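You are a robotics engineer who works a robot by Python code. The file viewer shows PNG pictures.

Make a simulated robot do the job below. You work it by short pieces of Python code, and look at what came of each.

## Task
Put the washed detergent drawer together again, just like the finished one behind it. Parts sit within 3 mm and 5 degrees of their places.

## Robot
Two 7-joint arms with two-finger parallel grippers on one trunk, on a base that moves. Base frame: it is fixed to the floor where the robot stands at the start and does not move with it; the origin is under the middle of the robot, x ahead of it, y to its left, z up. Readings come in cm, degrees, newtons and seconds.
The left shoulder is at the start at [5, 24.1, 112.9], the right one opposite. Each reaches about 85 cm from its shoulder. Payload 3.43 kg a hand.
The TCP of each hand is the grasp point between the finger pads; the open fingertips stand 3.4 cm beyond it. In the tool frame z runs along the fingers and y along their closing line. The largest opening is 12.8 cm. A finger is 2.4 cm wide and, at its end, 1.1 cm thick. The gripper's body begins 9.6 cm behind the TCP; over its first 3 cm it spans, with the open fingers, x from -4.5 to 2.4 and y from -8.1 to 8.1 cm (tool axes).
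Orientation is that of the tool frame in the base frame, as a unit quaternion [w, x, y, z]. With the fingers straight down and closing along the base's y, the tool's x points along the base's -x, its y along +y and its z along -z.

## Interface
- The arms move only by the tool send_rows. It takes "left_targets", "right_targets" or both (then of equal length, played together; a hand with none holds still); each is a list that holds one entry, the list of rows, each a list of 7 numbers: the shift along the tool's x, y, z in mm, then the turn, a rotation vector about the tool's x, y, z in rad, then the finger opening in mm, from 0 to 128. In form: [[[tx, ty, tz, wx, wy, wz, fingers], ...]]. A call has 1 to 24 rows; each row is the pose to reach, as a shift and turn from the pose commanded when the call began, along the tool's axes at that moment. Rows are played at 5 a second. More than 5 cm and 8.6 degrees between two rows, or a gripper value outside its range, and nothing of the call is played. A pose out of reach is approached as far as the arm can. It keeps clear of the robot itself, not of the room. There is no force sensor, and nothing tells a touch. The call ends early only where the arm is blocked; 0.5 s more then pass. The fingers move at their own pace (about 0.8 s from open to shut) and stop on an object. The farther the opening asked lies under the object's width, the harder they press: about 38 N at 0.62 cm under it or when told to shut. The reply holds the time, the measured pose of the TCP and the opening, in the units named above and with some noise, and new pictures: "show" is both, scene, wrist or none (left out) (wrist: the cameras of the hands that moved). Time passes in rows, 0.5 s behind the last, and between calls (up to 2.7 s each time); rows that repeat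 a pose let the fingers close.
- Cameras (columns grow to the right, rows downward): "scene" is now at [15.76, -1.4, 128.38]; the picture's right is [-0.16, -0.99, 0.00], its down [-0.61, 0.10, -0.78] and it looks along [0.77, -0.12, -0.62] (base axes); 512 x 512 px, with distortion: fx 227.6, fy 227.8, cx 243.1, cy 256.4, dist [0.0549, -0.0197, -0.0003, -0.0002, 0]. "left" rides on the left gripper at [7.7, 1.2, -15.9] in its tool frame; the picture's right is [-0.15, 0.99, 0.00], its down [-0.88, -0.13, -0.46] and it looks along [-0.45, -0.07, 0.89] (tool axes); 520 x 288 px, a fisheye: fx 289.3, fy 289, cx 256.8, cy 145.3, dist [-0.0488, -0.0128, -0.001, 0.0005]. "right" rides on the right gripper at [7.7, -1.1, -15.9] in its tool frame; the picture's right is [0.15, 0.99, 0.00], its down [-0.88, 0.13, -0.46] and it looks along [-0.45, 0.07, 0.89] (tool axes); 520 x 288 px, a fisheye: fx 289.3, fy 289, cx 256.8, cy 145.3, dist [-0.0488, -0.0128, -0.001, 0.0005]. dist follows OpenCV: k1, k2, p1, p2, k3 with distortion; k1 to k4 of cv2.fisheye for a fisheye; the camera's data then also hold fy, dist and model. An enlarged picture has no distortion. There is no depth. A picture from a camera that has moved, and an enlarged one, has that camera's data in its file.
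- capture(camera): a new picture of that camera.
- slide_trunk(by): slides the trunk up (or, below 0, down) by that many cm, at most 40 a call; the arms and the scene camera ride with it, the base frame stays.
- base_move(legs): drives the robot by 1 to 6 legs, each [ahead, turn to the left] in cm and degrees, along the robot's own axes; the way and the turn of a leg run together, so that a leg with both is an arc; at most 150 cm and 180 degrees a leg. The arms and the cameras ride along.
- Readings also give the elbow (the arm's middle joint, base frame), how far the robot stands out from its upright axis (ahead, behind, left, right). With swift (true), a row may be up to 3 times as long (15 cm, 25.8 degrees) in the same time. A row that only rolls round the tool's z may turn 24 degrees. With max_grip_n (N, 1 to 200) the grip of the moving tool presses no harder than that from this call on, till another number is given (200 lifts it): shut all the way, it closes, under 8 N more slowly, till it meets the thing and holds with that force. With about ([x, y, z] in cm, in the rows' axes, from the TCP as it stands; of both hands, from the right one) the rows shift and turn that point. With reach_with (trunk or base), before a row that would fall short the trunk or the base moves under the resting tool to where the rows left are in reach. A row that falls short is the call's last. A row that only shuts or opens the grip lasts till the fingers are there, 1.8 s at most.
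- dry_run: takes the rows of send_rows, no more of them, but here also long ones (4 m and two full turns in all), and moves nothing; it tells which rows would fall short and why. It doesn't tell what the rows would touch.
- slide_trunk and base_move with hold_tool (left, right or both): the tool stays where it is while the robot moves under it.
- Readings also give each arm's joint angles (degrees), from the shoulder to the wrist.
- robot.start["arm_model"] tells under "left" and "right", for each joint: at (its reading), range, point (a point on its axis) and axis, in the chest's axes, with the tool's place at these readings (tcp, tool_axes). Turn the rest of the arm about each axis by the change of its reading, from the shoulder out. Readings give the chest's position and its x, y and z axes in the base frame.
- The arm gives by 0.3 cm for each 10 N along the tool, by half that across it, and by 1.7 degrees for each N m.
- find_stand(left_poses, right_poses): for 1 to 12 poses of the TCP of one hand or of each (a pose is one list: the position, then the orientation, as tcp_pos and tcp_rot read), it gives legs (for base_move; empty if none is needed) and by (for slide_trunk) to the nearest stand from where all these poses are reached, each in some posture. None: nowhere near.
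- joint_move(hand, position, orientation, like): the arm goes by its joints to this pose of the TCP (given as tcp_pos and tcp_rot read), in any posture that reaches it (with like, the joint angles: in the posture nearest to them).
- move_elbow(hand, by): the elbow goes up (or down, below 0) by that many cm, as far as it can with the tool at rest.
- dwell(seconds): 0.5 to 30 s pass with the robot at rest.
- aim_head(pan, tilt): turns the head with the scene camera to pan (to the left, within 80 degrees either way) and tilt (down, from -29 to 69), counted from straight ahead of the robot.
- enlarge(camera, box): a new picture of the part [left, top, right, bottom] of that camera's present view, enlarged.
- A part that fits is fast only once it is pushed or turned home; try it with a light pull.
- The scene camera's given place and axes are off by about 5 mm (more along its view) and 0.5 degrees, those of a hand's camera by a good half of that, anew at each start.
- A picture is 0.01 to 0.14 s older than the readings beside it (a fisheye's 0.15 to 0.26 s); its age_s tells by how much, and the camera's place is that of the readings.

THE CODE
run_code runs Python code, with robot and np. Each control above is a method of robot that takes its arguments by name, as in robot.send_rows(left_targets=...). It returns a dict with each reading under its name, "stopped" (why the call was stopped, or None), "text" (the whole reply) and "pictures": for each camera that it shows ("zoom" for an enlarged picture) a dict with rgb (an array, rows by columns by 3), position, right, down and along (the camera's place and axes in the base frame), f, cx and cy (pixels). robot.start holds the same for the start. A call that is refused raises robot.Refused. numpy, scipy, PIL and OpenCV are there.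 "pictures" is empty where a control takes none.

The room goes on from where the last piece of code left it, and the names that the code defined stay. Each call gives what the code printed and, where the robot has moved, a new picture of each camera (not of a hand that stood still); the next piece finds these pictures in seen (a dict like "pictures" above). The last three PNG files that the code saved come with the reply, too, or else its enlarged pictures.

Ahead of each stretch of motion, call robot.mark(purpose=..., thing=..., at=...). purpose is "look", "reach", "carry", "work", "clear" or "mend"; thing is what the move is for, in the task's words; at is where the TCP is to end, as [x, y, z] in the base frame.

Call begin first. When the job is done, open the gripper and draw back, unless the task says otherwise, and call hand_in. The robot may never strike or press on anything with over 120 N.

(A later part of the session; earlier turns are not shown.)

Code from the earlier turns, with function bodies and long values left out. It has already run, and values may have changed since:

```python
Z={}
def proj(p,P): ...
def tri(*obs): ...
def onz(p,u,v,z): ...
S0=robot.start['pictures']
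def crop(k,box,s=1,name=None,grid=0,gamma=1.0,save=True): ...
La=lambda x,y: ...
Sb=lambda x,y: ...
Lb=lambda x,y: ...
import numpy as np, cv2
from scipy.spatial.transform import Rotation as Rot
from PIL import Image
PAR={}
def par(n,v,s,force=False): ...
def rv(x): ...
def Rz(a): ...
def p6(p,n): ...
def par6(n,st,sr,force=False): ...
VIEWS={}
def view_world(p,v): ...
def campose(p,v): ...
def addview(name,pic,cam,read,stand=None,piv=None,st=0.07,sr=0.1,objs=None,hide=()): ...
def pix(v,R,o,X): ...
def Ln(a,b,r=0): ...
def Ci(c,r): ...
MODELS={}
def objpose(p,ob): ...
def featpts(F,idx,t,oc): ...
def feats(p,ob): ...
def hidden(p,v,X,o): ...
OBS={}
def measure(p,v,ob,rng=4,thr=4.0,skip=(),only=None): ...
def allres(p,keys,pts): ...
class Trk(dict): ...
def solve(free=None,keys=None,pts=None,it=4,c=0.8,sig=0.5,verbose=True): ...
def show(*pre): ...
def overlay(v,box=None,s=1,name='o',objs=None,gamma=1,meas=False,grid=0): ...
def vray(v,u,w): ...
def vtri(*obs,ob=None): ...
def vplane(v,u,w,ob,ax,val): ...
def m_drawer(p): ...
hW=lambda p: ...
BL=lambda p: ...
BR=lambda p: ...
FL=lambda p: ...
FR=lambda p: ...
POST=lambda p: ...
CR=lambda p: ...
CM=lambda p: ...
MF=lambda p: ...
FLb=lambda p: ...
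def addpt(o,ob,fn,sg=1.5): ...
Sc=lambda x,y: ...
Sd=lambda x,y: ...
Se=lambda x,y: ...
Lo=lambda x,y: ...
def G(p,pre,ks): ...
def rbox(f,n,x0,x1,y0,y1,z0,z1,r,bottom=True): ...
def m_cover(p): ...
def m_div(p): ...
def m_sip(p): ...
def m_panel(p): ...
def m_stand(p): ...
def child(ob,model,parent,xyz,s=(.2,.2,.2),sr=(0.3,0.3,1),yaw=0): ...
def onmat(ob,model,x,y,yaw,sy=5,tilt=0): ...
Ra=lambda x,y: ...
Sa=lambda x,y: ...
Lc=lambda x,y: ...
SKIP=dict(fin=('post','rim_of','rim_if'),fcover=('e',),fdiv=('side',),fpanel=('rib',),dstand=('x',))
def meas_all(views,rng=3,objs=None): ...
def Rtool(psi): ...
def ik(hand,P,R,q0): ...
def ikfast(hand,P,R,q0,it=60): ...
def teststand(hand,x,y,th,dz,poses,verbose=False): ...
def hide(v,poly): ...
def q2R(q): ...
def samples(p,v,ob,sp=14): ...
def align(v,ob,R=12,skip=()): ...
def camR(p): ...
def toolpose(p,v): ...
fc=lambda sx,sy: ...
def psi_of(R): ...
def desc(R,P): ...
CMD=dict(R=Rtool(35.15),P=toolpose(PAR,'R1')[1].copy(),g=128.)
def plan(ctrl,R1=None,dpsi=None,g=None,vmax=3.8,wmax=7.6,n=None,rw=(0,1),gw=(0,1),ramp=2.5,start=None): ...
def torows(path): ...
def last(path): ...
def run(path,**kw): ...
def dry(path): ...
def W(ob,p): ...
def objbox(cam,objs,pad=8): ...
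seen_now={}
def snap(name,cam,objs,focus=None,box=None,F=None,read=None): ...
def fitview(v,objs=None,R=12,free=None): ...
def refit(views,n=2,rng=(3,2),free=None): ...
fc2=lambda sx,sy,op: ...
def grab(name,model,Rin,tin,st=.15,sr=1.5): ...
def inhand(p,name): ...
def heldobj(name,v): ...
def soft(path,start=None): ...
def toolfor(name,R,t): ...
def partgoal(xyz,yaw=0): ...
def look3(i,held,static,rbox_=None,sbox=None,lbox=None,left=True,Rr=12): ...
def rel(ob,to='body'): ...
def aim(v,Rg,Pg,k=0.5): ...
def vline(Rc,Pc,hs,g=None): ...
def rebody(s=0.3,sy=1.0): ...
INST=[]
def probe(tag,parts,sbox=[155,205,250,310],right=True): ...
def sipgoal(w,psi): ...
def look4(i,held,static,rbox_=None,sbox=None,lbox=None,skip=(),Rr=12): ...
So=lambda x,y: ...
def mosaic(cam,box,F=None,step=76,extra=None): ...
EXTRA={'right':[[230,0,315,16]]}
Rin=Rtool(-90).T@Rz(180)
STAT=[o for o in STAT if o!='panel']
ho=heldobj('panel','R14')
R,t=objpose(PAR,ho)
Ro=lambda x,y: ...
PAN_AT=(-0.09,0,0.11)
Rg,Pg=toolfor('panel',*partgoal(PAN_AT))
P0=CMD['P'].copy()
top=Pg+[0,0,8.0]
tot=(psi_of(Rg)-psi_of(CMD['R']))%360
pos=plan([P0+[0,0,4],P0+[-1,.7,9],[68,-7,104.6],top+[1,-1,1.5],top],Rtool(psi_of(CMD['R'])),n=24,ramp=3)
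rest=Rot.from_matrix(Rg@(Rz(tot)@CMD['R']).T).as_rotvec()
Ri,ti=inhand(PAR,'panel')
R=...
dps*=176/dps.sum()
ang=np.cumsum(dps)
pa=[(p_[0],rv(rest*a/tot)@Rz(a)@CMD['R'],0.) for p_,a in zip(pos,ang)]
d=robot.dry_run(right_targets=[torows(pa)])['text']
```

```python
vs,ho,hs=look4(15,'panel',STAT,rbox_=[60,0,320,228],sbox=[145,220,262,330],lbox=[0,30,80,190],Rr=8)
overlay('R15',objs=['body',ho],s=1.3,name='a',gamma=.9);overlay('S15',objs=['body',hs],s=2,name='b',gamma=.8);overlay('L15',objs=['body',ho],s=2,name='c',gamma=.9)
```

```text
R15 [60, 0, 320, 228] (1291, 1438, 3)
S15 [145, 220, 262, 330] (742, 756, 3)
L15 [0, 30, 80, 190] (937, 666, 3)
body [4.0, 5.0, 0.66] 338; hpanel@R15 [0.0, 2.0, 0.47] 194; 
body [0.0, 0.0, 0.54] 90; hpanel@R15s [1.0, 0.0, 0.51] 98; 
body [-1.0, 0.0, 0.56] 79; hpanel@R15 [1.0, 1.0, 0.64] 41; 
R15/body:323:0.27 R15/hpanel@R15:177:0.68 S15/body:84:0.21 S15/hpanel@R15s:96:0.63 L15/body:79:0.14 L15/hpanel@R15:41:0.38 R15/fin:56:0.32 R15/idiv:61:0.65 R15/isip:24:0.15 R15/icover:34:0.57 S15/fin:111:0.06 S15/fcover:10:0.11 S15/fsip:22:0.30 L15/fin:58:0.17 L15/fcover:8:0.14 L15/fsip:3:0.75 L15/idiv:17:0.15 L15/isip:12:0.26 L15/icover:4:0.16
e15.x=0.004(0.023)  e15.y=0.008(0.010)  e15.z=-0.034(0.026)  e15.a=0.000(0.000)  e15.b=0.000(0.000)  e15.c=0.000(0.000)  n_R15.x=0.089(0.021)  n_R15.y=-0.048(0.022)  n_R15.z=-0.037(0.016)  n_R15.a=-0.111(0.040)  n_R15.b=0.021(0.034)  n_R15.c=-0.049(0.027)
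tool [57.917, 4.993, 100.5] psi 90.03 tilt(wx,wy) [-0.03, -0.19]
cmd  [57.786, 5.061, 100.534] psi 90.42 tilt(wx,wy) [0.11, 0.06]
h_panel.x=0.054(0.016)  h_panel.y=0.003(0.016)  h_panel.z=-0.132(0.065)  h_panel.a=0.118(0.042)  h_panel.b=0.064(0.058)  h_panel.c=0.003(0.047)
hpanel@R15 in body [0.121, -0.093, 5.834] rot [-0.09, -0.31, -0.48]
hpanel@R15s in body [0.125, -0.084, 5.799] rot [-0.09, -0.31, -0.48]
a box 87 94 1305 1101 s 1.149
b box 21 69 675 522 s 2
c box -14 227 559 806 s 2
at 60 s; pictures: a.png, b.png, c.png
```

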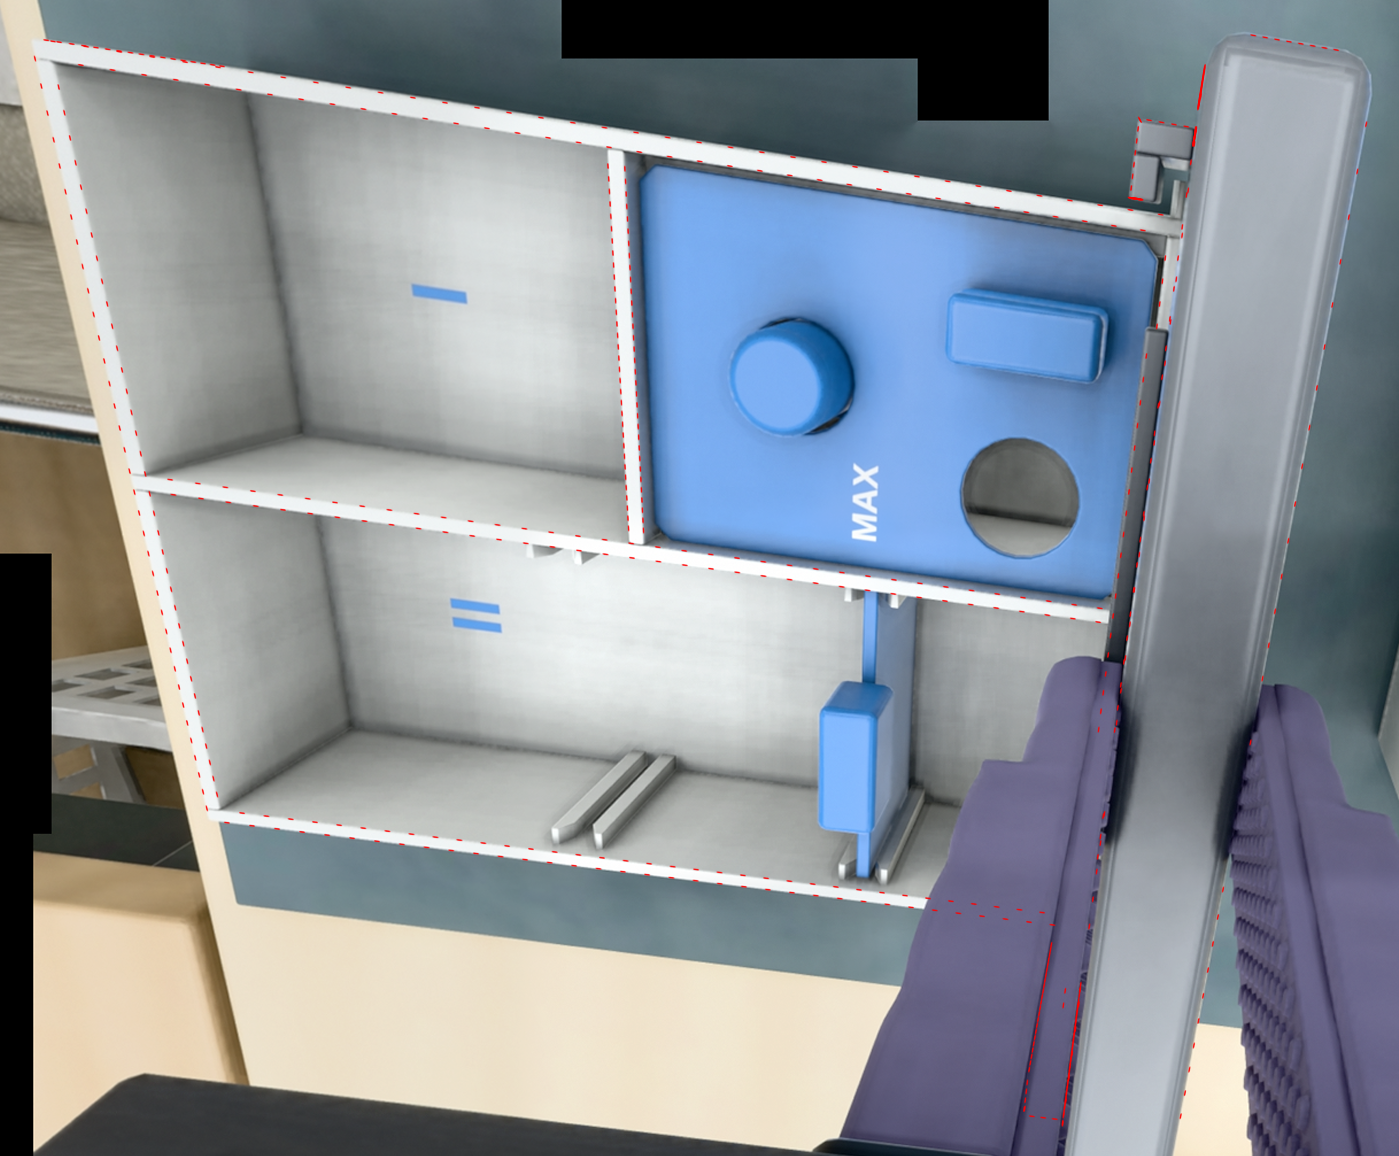

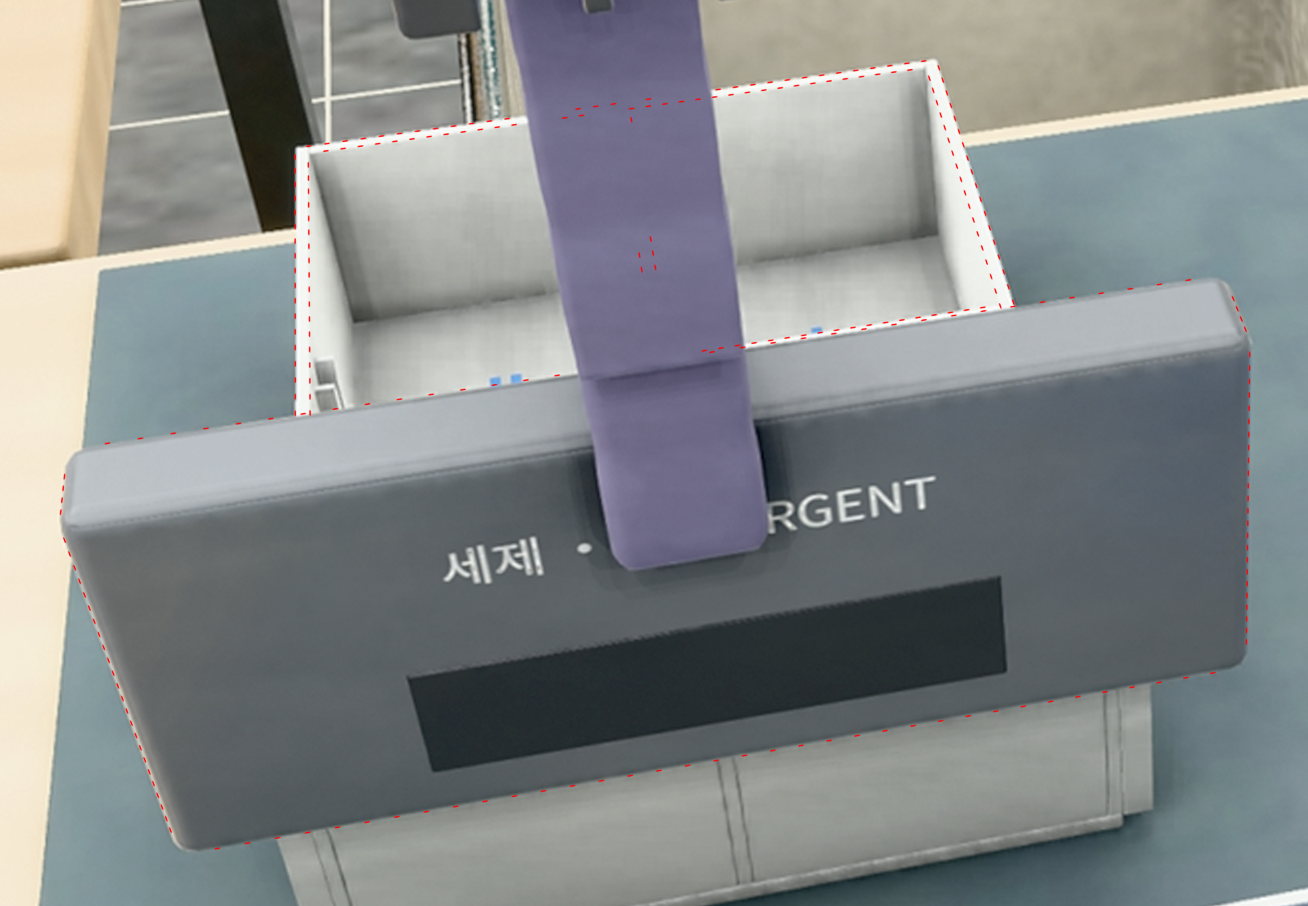

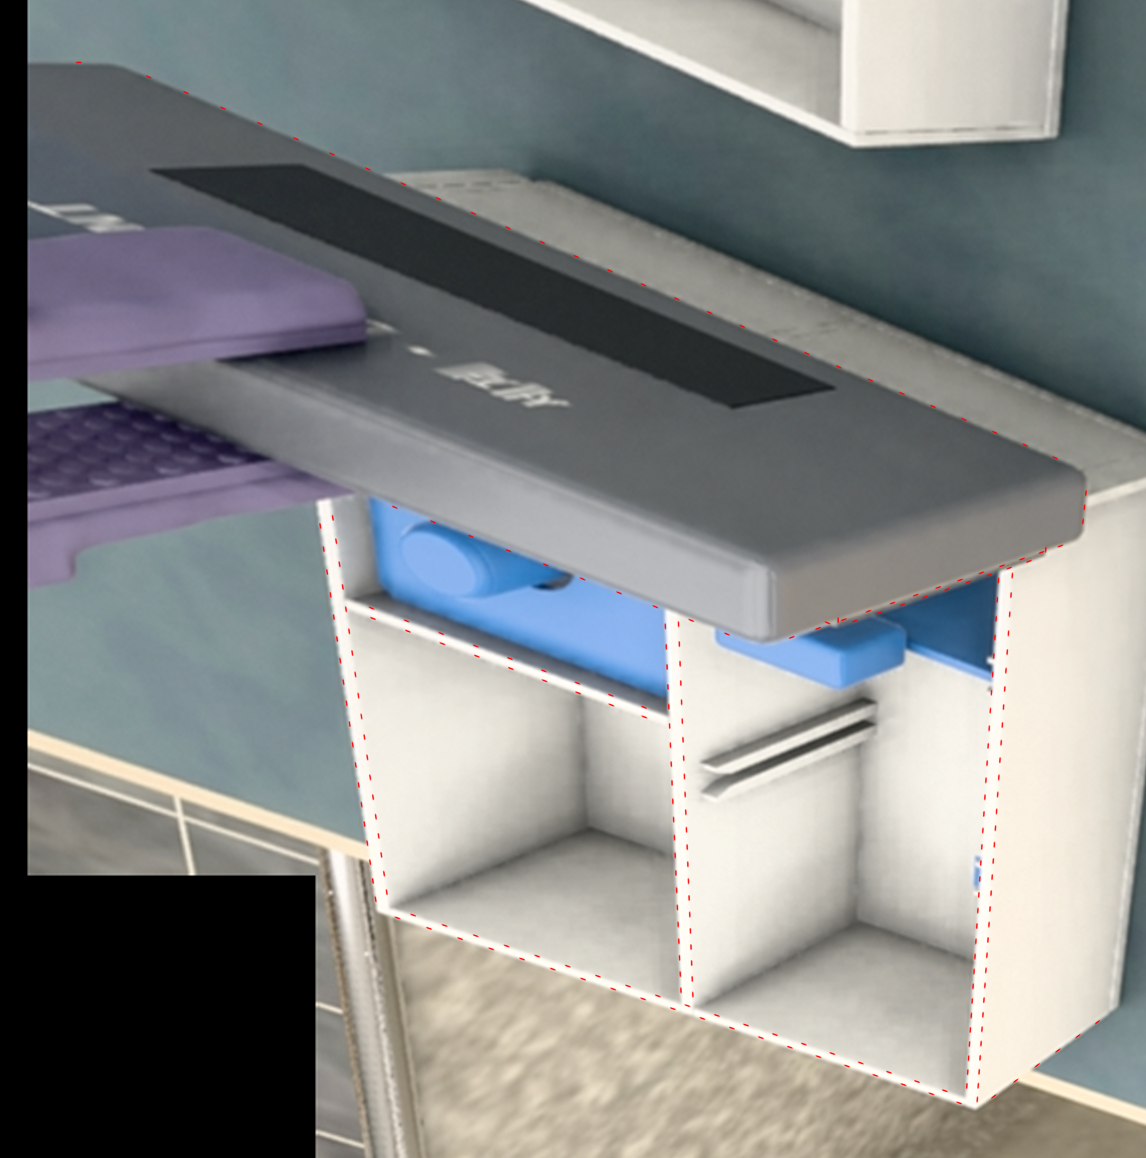

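```python
for k in [k for k in OBS if k[1]=='hpanel@R14']: OBS.pop(k)
par('d.fl',.6,.05,True);par('d.uf',.15,.02,True)
_md=m_drawer
def m_drawer2(p):
    f,b=_md(p);h=p['d.W']/2;H=p['d.H'];e=h+p['d.fl']
    for s,n in ((1,'l'),(-1,'r')):
        f['flange'+n]=Ln((0,s*e,.6),(0,s*e,H-.7));b=b+[(0,.3,s*h,s*e,.35,H-.4)]
    return f,b
MODELS['drawer']=m_drawer2;SKIP['fin']=SKIP['fin']+('flange',)
meas_all(['S14','S13','S15'],2,['body'])
refit(vs,rng=(3,2,2));show('h_panel','e15','d.fl');rel(ho);rel(hs)
def chan(v,ho,name='a'):
    R,o=campose(PAR,v);Ro_,to=objpose(PAR,ho);c=pix(v,R,o,(Ro_@[.3,-7.9,2]+to)[None])[0].astype(int)
    im=crop(v,[c[0]-70,c[1]-80,c[0]+70,c[1]+90],6,save=False,gamma=.8)
    def poly(P,col):
        u=(pix(v,R,o,np.array(P))-[c[0]-70,c[1]-80])*6;cv2.polylines(im,[u.astype(np.int32)],False,col,1,cv2.LINE_AA)
    raw=im.copy()
    poly([W(ho,q) for q in ((0,-7,0),(0,-8.16,0),(.41,-8.16,0),(.41,-7.59,0),(.78,-7.59,0))],(255,0,0))
    poly([W(ho,q) for q in ((0,-7,5.34),(0,-8.16,5.34),(.41,-8.16,5.34),(.41,-7.59,5.34),(.78,-7.59,5.34))],(255,255,0))
    poly([W('body',q) for q in ((0,-7,5.45),(0,-7.5,5.45),(0,-8.1,5.1),(.3,-8.1,5.1),(.3,-7.5,5.45),(1.5,-7.5,5.45))],(0,255,0))
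    Image.fromarray(np.hstack([raw,im])).save(name+'.png')
chan('R15',ho);overlay('S15',objs=['body',hs],s=2,name='b',gamma=.8,meas=True)
```

```text
R15/body:323:0.25 R15/hpanel@R15:184:0.44 S15/body:96:0.21 S15/hpanel@R15s:93:0.46 L15/body:85:0.11 L15/hpanel@R15:41:0.48 R15/fin:56:0.34 R15/idiv:61:0.64 R15/isip:24:0.17 R15/icover:34:0.59 S15/fin:111:0.06 S15/fcover:10:0.10 S15/fsip:22:0.31 L15/fin:57:0.16 L15/fcover:8:0.15 L15/fsip:3:0.88 L15/idiv:17:0.13 L15/isip:12:0.28 L15/icover:4:0.20
d.fl=0.607(0.005)  h_panel.x=0.063(0.018)  h_panel.y=-0.014(0.017)  h_panel.z=-0.093(0.065)  h_panel.a=0.099(0.052)  h_panel.b=-0.028(0.071)  h_panel.c=0.130(0.048)  e15.x=0.035(0.022)  e15.y=-0.014(0.010)  e15.z=-0.041(0.027)  e15.a=0.000(0.000)  e15.b=0.000(0.000)  e15.c=0.000(0.000)
hpanel@R15 in body [0.137, -0.092, 5.794] rot [0.0, -0.28, -0.59]
hpanel@R15s in body [0.171, -0.106, 5.753] rot [0.0, -0.28, -0.59]
b box 22 69 675 573 s 2
at 60 s; pictures: a.png, b.png
```

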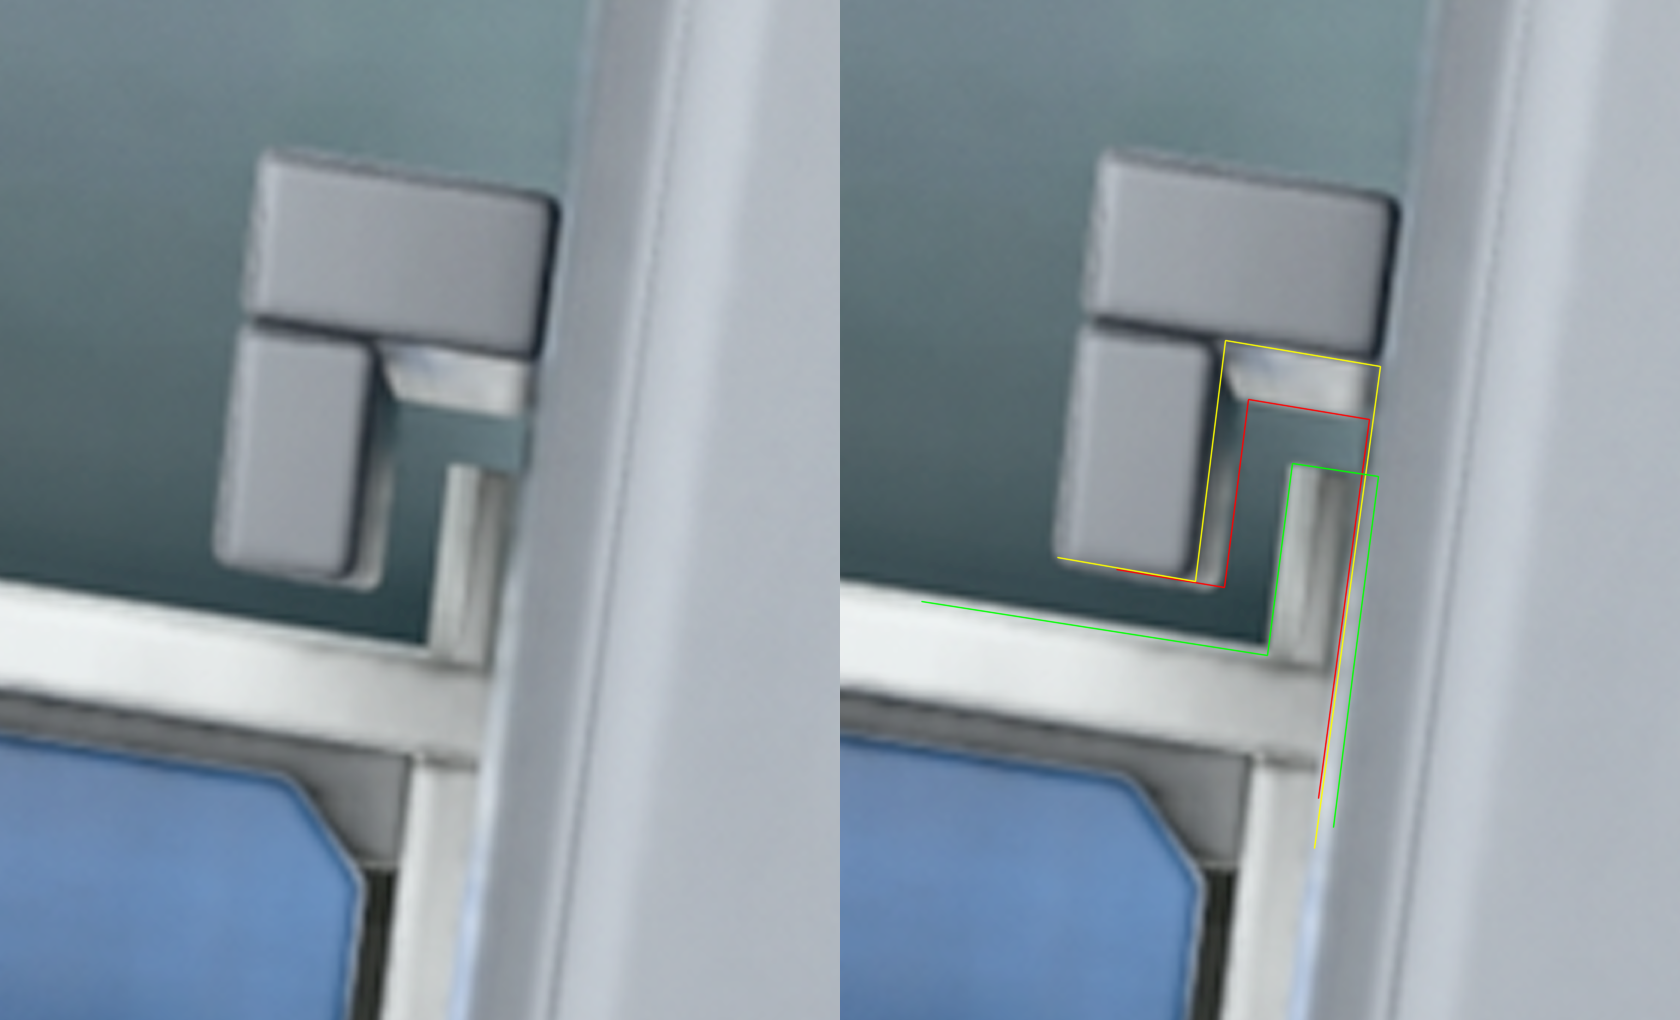

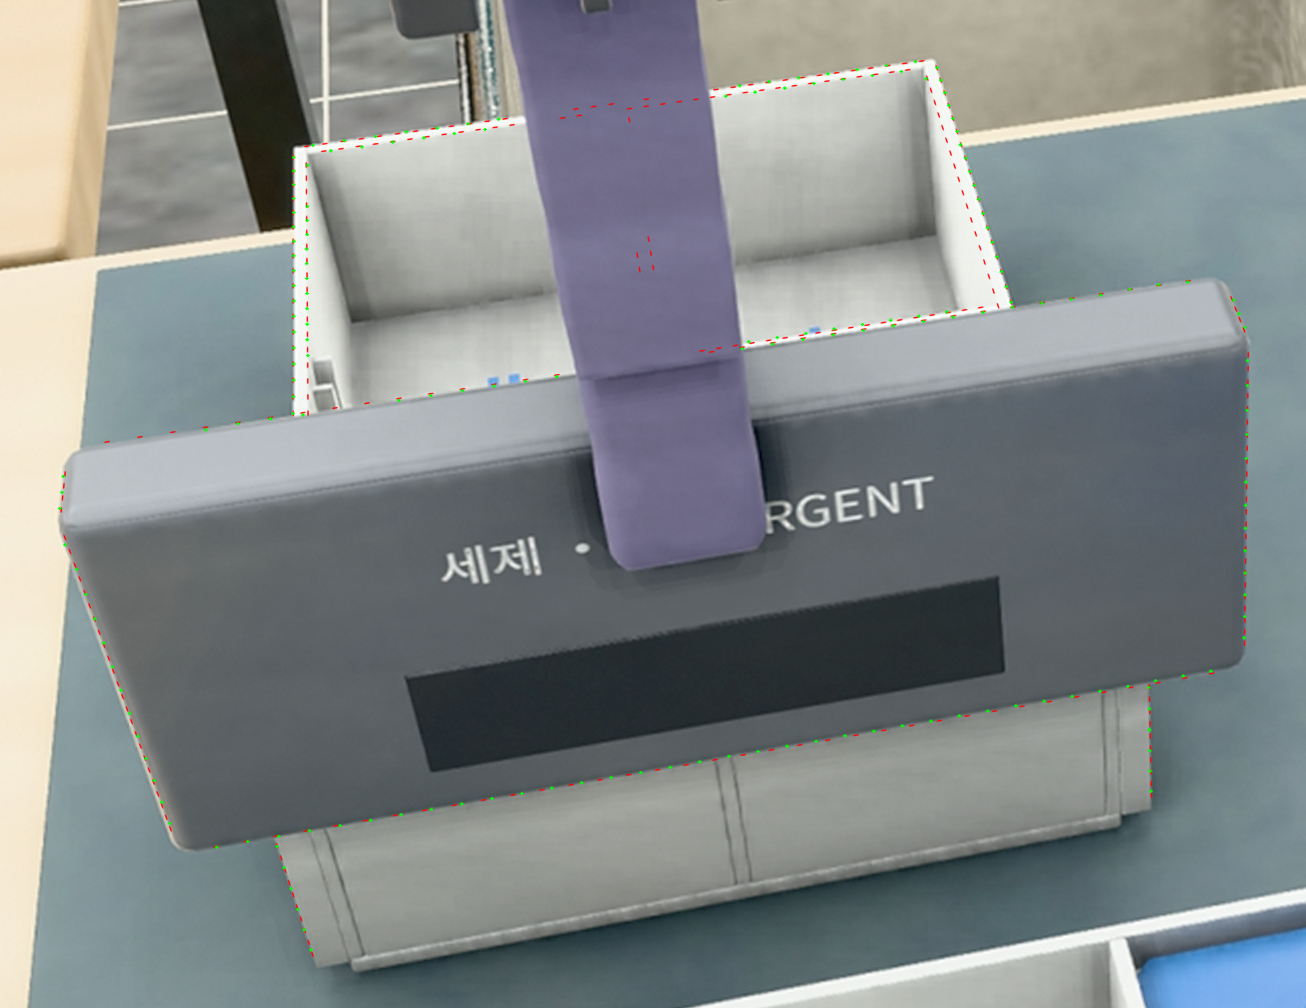

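```python
Rg,Pg=toolfor('panel',*partgoal(PAN_AT));Rc,Pc=aim('R15',Rg,Pg,0.95);print(desc(Rc,Pc),Pc-CMD['P'])
robot.mark(purpose='carry',thing='front panel',at=Pg.tolist())
r=run(vline(Rc,Pc,[5.68,5.58,5.52,5.52,5.52]))
vs,ho,hs=look4(16,'panel',STAT,rbox_=[60,0,320,228],sbox=[145,220,262,330],lbox=[0,30,80,190],Rr=8)
chan('R16',ho)
```

```text
following error [0.133, -0.069, -0.027] [-0.13, -0.24, -0.38]
[57.609, 5.137, 94.853] psi 91.00 tilt(wx,wy) [0.09, 0.32] [-0.18  0.08 -5.68]
t 60.7 cmd [57.609, 5.137, 100.373] psi 91.00 tilt(wx,wy) [0.09, 0.32] 
 read [57.57, 5.27, 100.42] psi 90.89 tilt(wx,wy) [0.08, 0.24] open 1.94 [-37.4, 132.9, 43.4, 109.7, 120.8, -77.3, -11.0] elbow [50.72, -23.62, 129.36] chest [8.6, 2.7, 112.84]
R16 [60, 0, 320, 228] (1291, 1438, 3)
S16 [145, 220, 262, 330] (742, 756, 3)
L16 [0, 30, 80, 190] (937, 666, 3)
body [-3.0, -2.0, 0.66] 339; hpanel@R16 [0.0, 1.0, 0.49] 202; 
body [0.0, 0.0, 0.6] 115; hpanel@R16s [0.0, 1.0, 0.58] 98; 
body [-1.0, 0.0, 0.56] 84; hpanel@R16 [-1.0, -2.0, 0.65] 41; 
R16/body:350:0.24 R16/hpanel@R16:196:0.39 S16/body:108:0.15 S16/hpanel@R16s:94:0.39 L16/body:86:0.10 L16/hpanel@R16:39:0.42 R16/fin:60:0.35 R16/idiv:58:0.55 R16/isip:24:0.18 R16/icover:34:0.45 S16/fin:112:0.07 S16/fcover:10:0.08 S16/fsip:22:0.31 L16/fin:58:0.16 L16/fcover:8:0.15 L16/fsip:3:0.55 L16/idiv:19:0.13 L16/isip:13:0.26 L16/icover:5:0.15
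e16.x=0.028(0.022)  e16.y=-0.020(0.009)  e16.z=-0.028(0.025)  e16.a=0.000(0.000)  e16.b=0.000(0.000)  e16.c=0.000(0.000)  n_R16.x=-0.081(0.020)  n_R16.y=0.024(0.020)  n_R16.z=0.058(0.016)  n_R16.a=-0.026(0.038)  n_R16.b=-0.002(0.032)  n_R16.c=-0.007(0.026)
tool [57.77, 5.118, 100.293] psi 90.88 tilt(wx,wy) [0.05, 0.18]
cmd  [57.609, 5.137, 100.373] psi 91.00 tilt(wx,wy) [0.09, 0.32]
h_panel.x=0.054(0.017)  h_panel.y=-0.010(0.016)  h_panel.z=-0.091(0.065)  h_panel.a=0.100(0.040)  h_panel.b=-0.008(0.055)  h_panel.c=0.140(0.046)
hpanel@R16 in body [-0.081, 0.066, 5.577] rot [0.06, 0.07, 0.25]
hpanel@R16s in body [-0.054, 0.046, 5.549] rot [0.06, 0.07, 0.25]
at 61 s; pictures: scene, a.png
```

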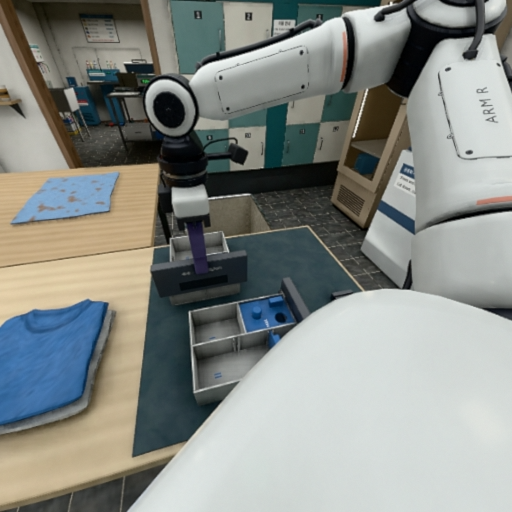

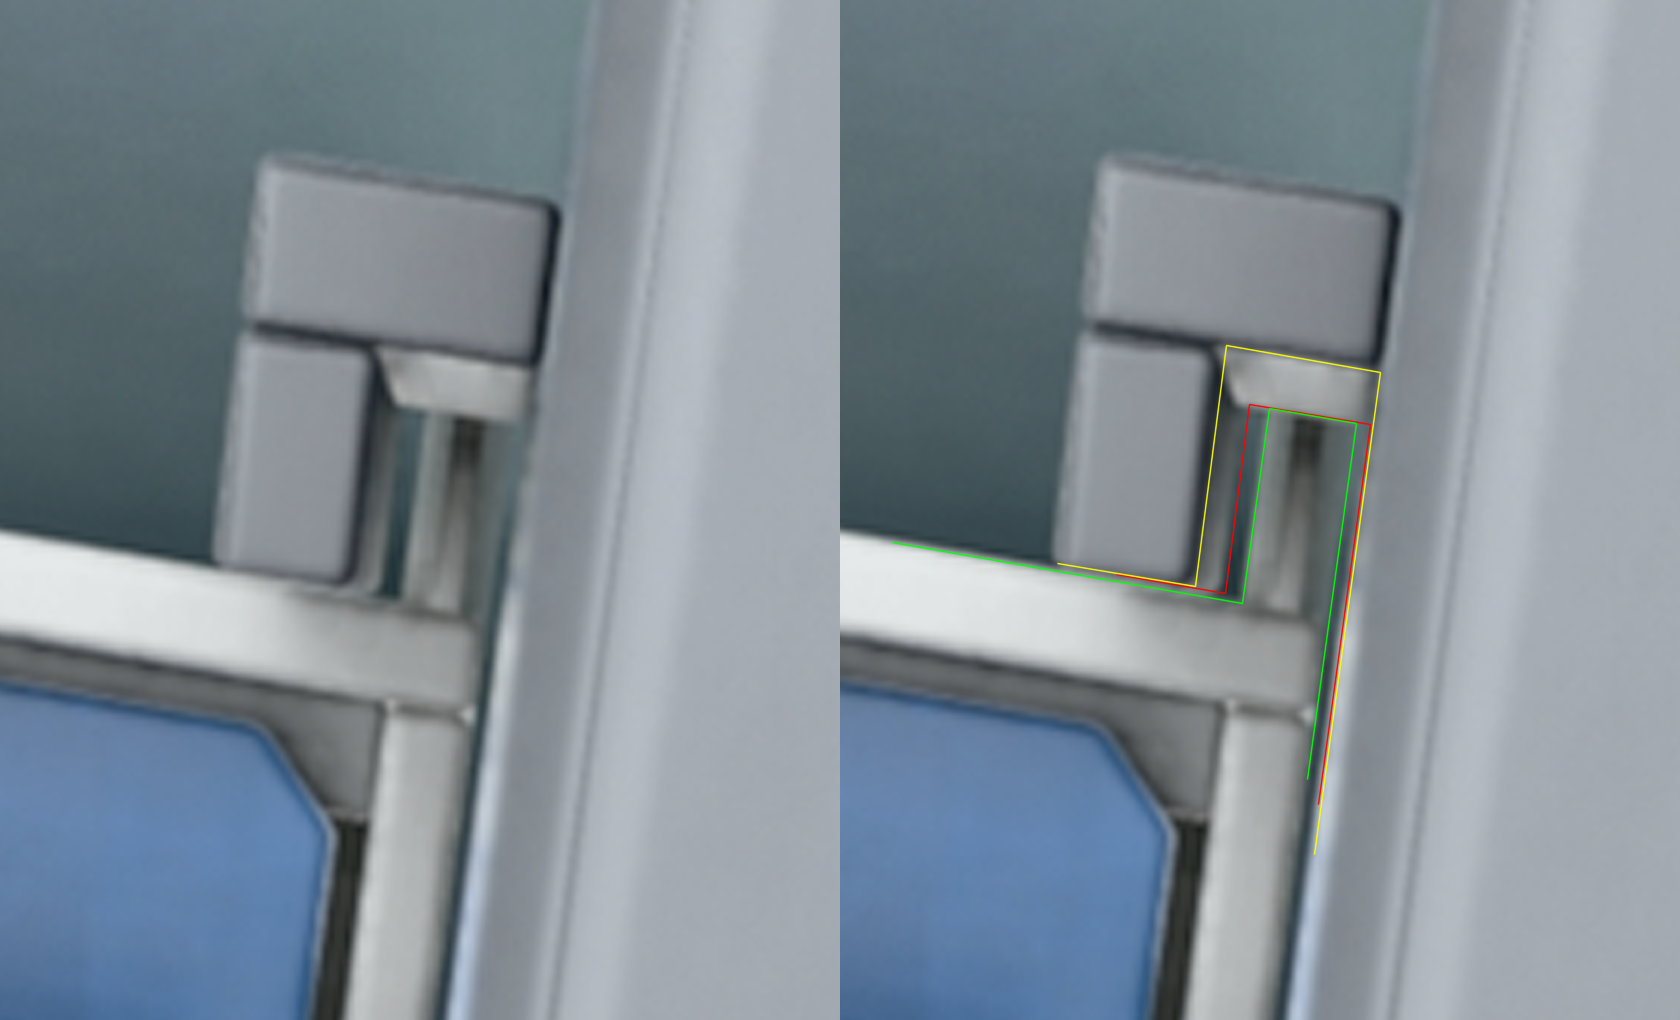

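```python
Pc=Pc+[-0.005,-0.05,0];Rc=Rz(-0.12)@Rc
robot.mark(purpose='work',thing='front panel',at=Pg.tolist())
r=run(vline(Rc,Pc,[5.52,5.47,5.32,5.1,4.85,4.72,4.7]))
print('lag',r['right_tcp_pos'][2]-CMD['P'][2])
old=rebody(.1,.3)
vs,ho,hs=look4(17,'panel',STAT,rbox_=[60,0,320,228],sbox=[145,220,262,330],lbox=[0,30,80,190],Rr=8)
rel('body',old);chan('R17',ho);overlay('L17',objs=['body',ho],s=2,name='c',gamma=.9)
```

```text
t 62.2 cmd [57.604, 5.087, 99.553] psi 90.88 tilt(wx,wy) [0.1, 0.32] 
 read [57.69, 5.21, 99.56] psi 90.73 tilt(wx,wy) [0.16, 0.16] open 1.94 [-38.0, 132.9, 43.0, 110.2, 120.0, -76.2, -10.6] elbow [50.97, -23.42, 129.29] chest [8.6, 2.7, 112.84]
lag 0.006776683303854725
R17 [60, 0, 320, 228] (1291, 1438, 3)
S17 [145, 220, 262, 330] (742, 756, 3)
L17 [0, 30, 80, 190] (937, 666, 3)
body [-6.0, -2.0, 0.45] 319; hpanel@R17 [0.0, 2.0, 0.5] 202; 
body [0.0, 0.0, 0.51] 122; hpanel@R17s [0.0, -2.0, 0.59] 97; 
body [-1.0, 0.0, 0.51] 79; hpanel@R17 [-3.0, 0.0, 0.64] 42; 
R17/body:355:0.25 R17/hpanel@R17:196:0.37 S17/body:116:0.16 S17/hpanel@R17s:96:0.43 L17/body:77:0.29 L17/hpanel@R17:40:0.32 R17/fin:54:0.25 R17/idiv:57:0.57 R17/isip:24:0.16 R17/icover:34:0.43 S17/fin:112:0.07 S17/fcover:10:0.12 S17/fsip:21:0.29 S17/isip:7:0.70 L17/fin:53:0.14 L17/fcover:8:0.19 L17/fsip:3:0.37 L17/idiv:20:0.18 L17/isip:13:0.21 L17/icover:10:0.23
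e17.x=0.031(0.022)  e17.y=-0.006(0.009)  e17.z=-0.091(0.025)  e17.a=0.000(0.000)  e17.b=0.000(0.000)  e17.c=0.000(0.000)  n_R17.x=-0.025(0.019)  n_R17.y=-0.004(0.019)  n_R17.z=0.188(0.015)  n_R17.a=-0.070(0.038)  n_R17.b=-0.073(0.031)  n_R17.c=-0.089(0.036)
tool [57.76, 5.117, 99.594] psi 90.68 tilt(wx,wy) [0.03, 0.04]
cmd  [57.604, 5.087, 99.553] psi 90.88 tilt(wx,wy) [0.1, 0.32]
h_panel.x=0.050(0.016)  h_panel.y=-0.007(0.016)  h_panel.z=-0.082(0.064)  h_panel.a=0.101(0.034)  h_panel.b=0.132(0.047)  h_panel.c=0.150(0.045)
hpanel@R17 in body [-0.08, 0.038, 4.883] rot [-0.1, -0.06, 0.04]
hpanel@R17s in body [-0.049, 0.032, 4.792] rot [-0.1, -0.06, 0.04]
body in body6 [0.005, 0.001, 0.0] rot [0.0, 0.0, 0.0]
c box 20 227 604 806 s 2
at 62 s; pictures: scene, right, a.png, c.png
```

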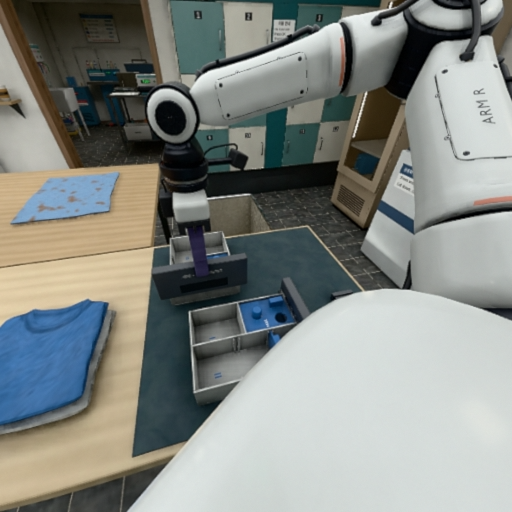

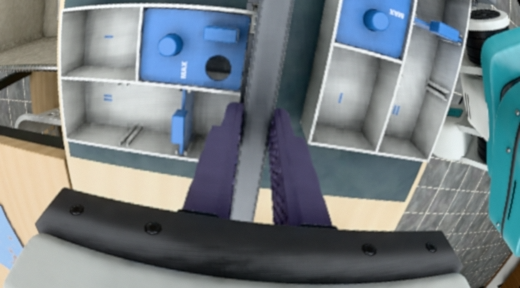

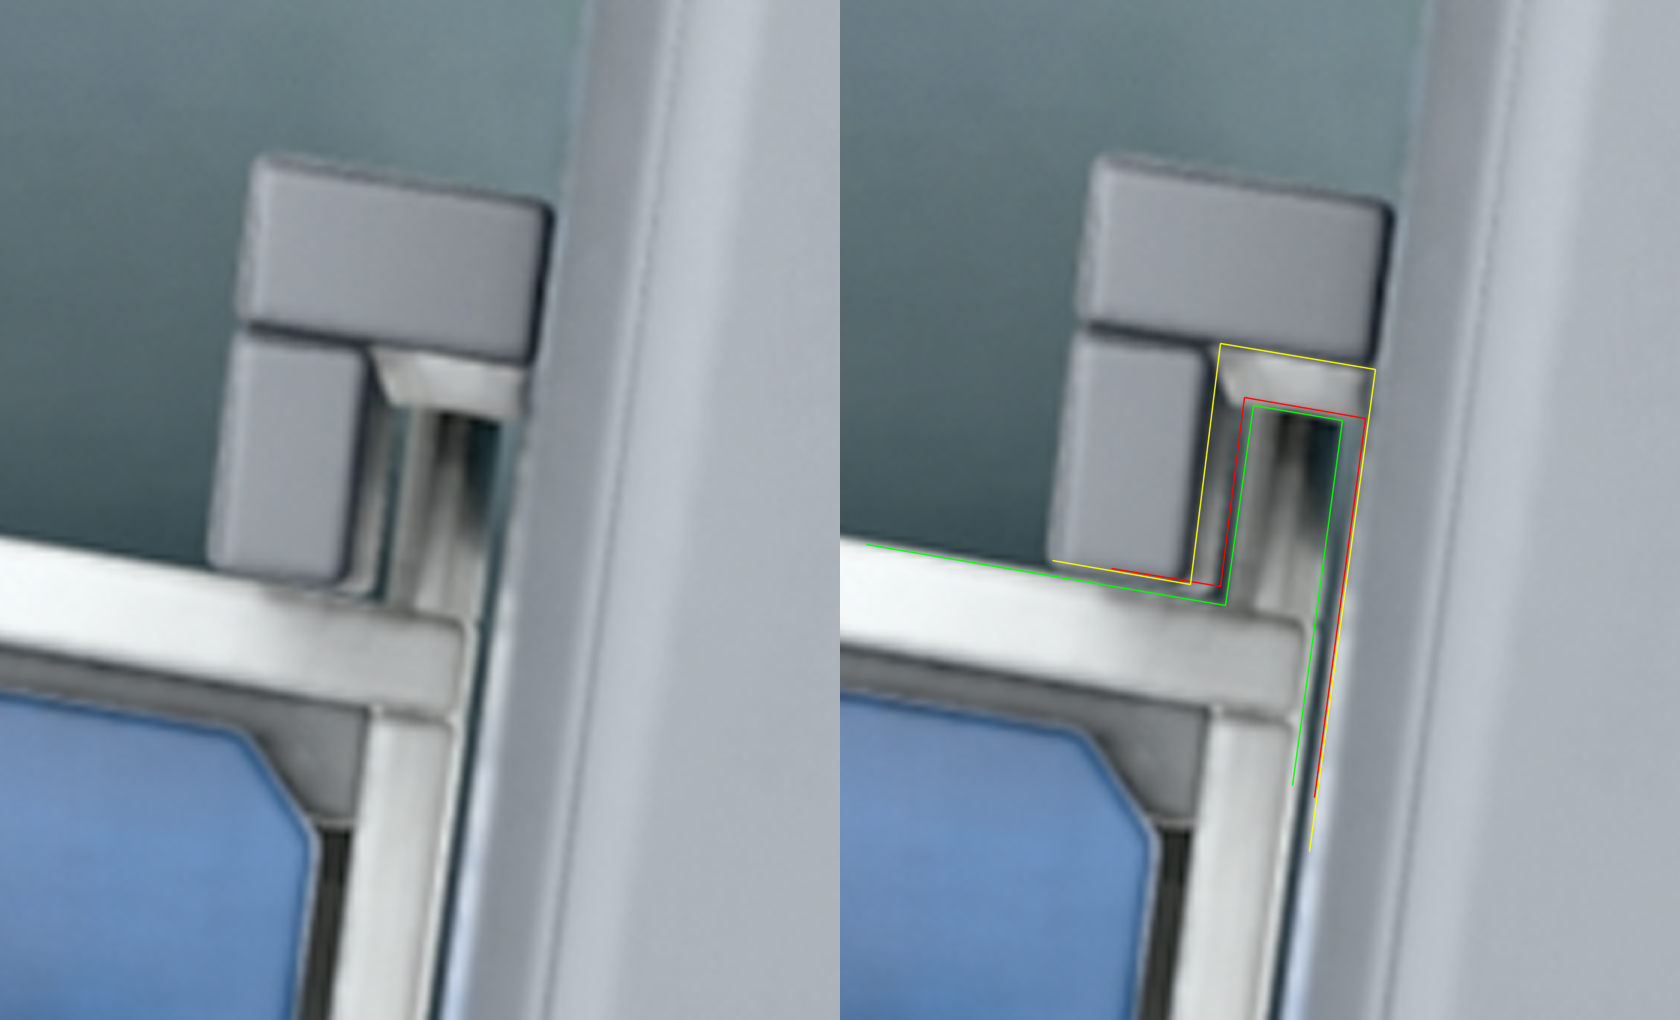

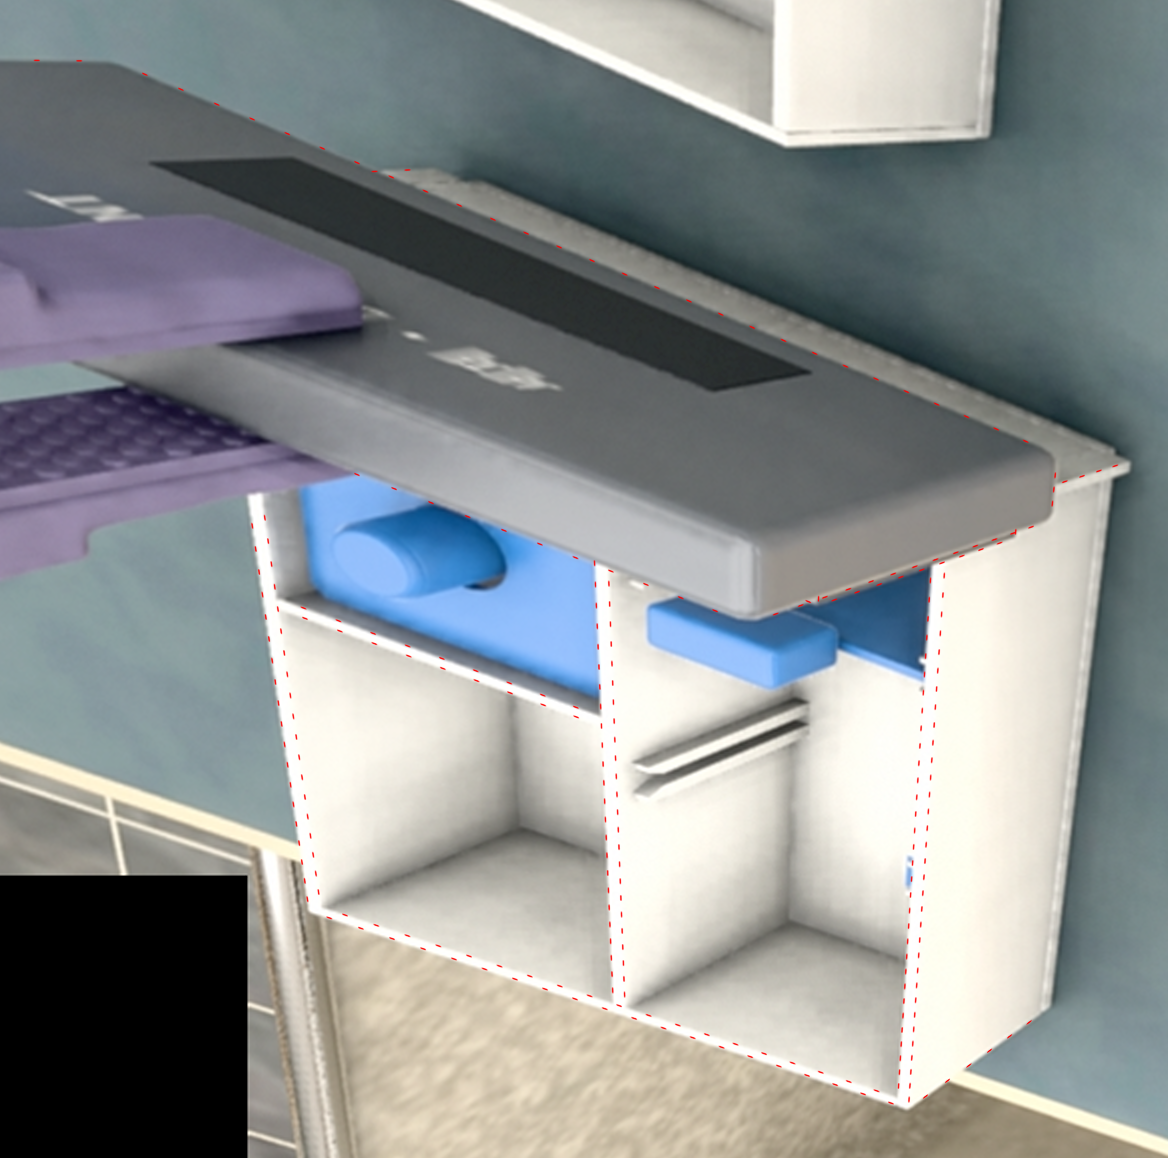

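```python
Pc=Pc+[0.015,-0.03,0]
robot.mark(purpose='work',thing='front panel',at=Pg.tolist())
r=run(vline(Rc,Pc,[4.4,3.8,3.05,2.3,1.55,0.85,0.3,-0.1,-0.4,-0.55,-0.55,-0.55]))
old=rebody(.2,.5)
child('ipanel','panel','body',(-0.05,0,0.12),s=(.1,.1,.3),sr=(.5,.5,.5));INST.append('ipanel');STAT=STAT+['ipanel']
EXTRA={'right':[[230,0,315,16],[150,0,235,16]]}
vs,_=look3(18,None,STAT,rbox_=[30,0,320,228],sbox=[145,220,262,330],lbox=[0,30,80,190],Rr=8)
rel('ipanel');rel('fpanel','fin');rel('body',old)
print('in hand now',(W('ipanel',(0,0,0))-toolpose(PAR,'R18')[1])@toolpose(PAR,'R18')[0],'before',inhand(PAR,'panel')[1])
overlay('R18',objs=['body','ipanel'],s=1.3,name='a',gamma=.9);overlay('S18',objs=['body','ipanel'],s=2,name='b',gamma=.8);overlay('L18',objs=['body','ipanel'],s=2,name='c',gamma=.9)
```

```text
t 64.7 cmd [57.619, 5.057, 94.303] psi 90.88 tilt(wx,wy) [0.1, 0.32] 
 read [57.61, 5.13, 94.86] psi 90.81 tilt(wx,wy) [-0.08, -0.08] open 1.94 [-42.6, 133.0, 40.1, 112.6, 115.1, -69.5, -8.5] elbow [52.16, -22.82, 128.15] chest [8.39, 2.72, 112.91]
R18 [30, 0, 320, 228] (1565, 1763, 3)
S18 [145, 220, 262, 330] (742, 756, 3)
L18 [0, 30, 80, 190] (937, 666, 3)
body [0.0, -3.0, 0.49] 378; 
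body [0.0, 0.0, 0.48] 141; 
body [-1.0, 0.0, 0.53] 85; 
R18/body:373:0.35 S18/body:137:0.21 L18/body:85:0.26 R18/fin:24:0.49 R18/idiv:72:0.37 R18/isip:26:0.28 R18/icover:42:0.31 R18/ipanel:189:0.39 S18/fin:110:0.11 S18/fcover:10:0.14 S18/fsip:22:0.34 S18/idiv:37:0.28 S18/isip:20:0.23 S18/icover:15:0.23 S18/ipanel:80:0.39 L18/fin:56:0.09 L18/fcover:8:0.12 L18/fsip:4:0.30 L18/idiv:34:0.28 L18/isip:13:0.18 L18/icover:13:0.18 L18/ipanel:31:0.26
n_R18.x=0.078(0.018)  n_R18.y=0.051(0.018)  n_R18.z=-0.081(0.014)  n_R18.a=0.034(0.034)  n_R18.b=0.024(0.028)  n_R18.c=0.060(0.037)
tool [57.788, 5.065, 94.771] psi 90.79 tilt(wx,wy) [-0.01, -0.08]
cmd  [57.619, 5.057, 94.303] psi 90.88 tilt(wx,wy) [0.1, 0.32]
ipanel in body [-0.022, 0.012, 0.019] rot [0.17, -0.15, 0.12]
fpanel in fin [-0.045, 0.013, 0.117] rot [0.0, -0.21, -0.02]
body in body7 [-0.005, -0.006, 0.0] rot [0.0, 0.0, 0.03]
in hand now [ 0.06 -1.02  9.4 ] before [ 0.08 -1.02  9.37]
a box 105 196 1646 1283 s 0.909
b box 64 70 671 630 s 2
c box -13 229 646 806 s 2
at 65 s; pictures: scene, right, a.png, b.png, c.png
```

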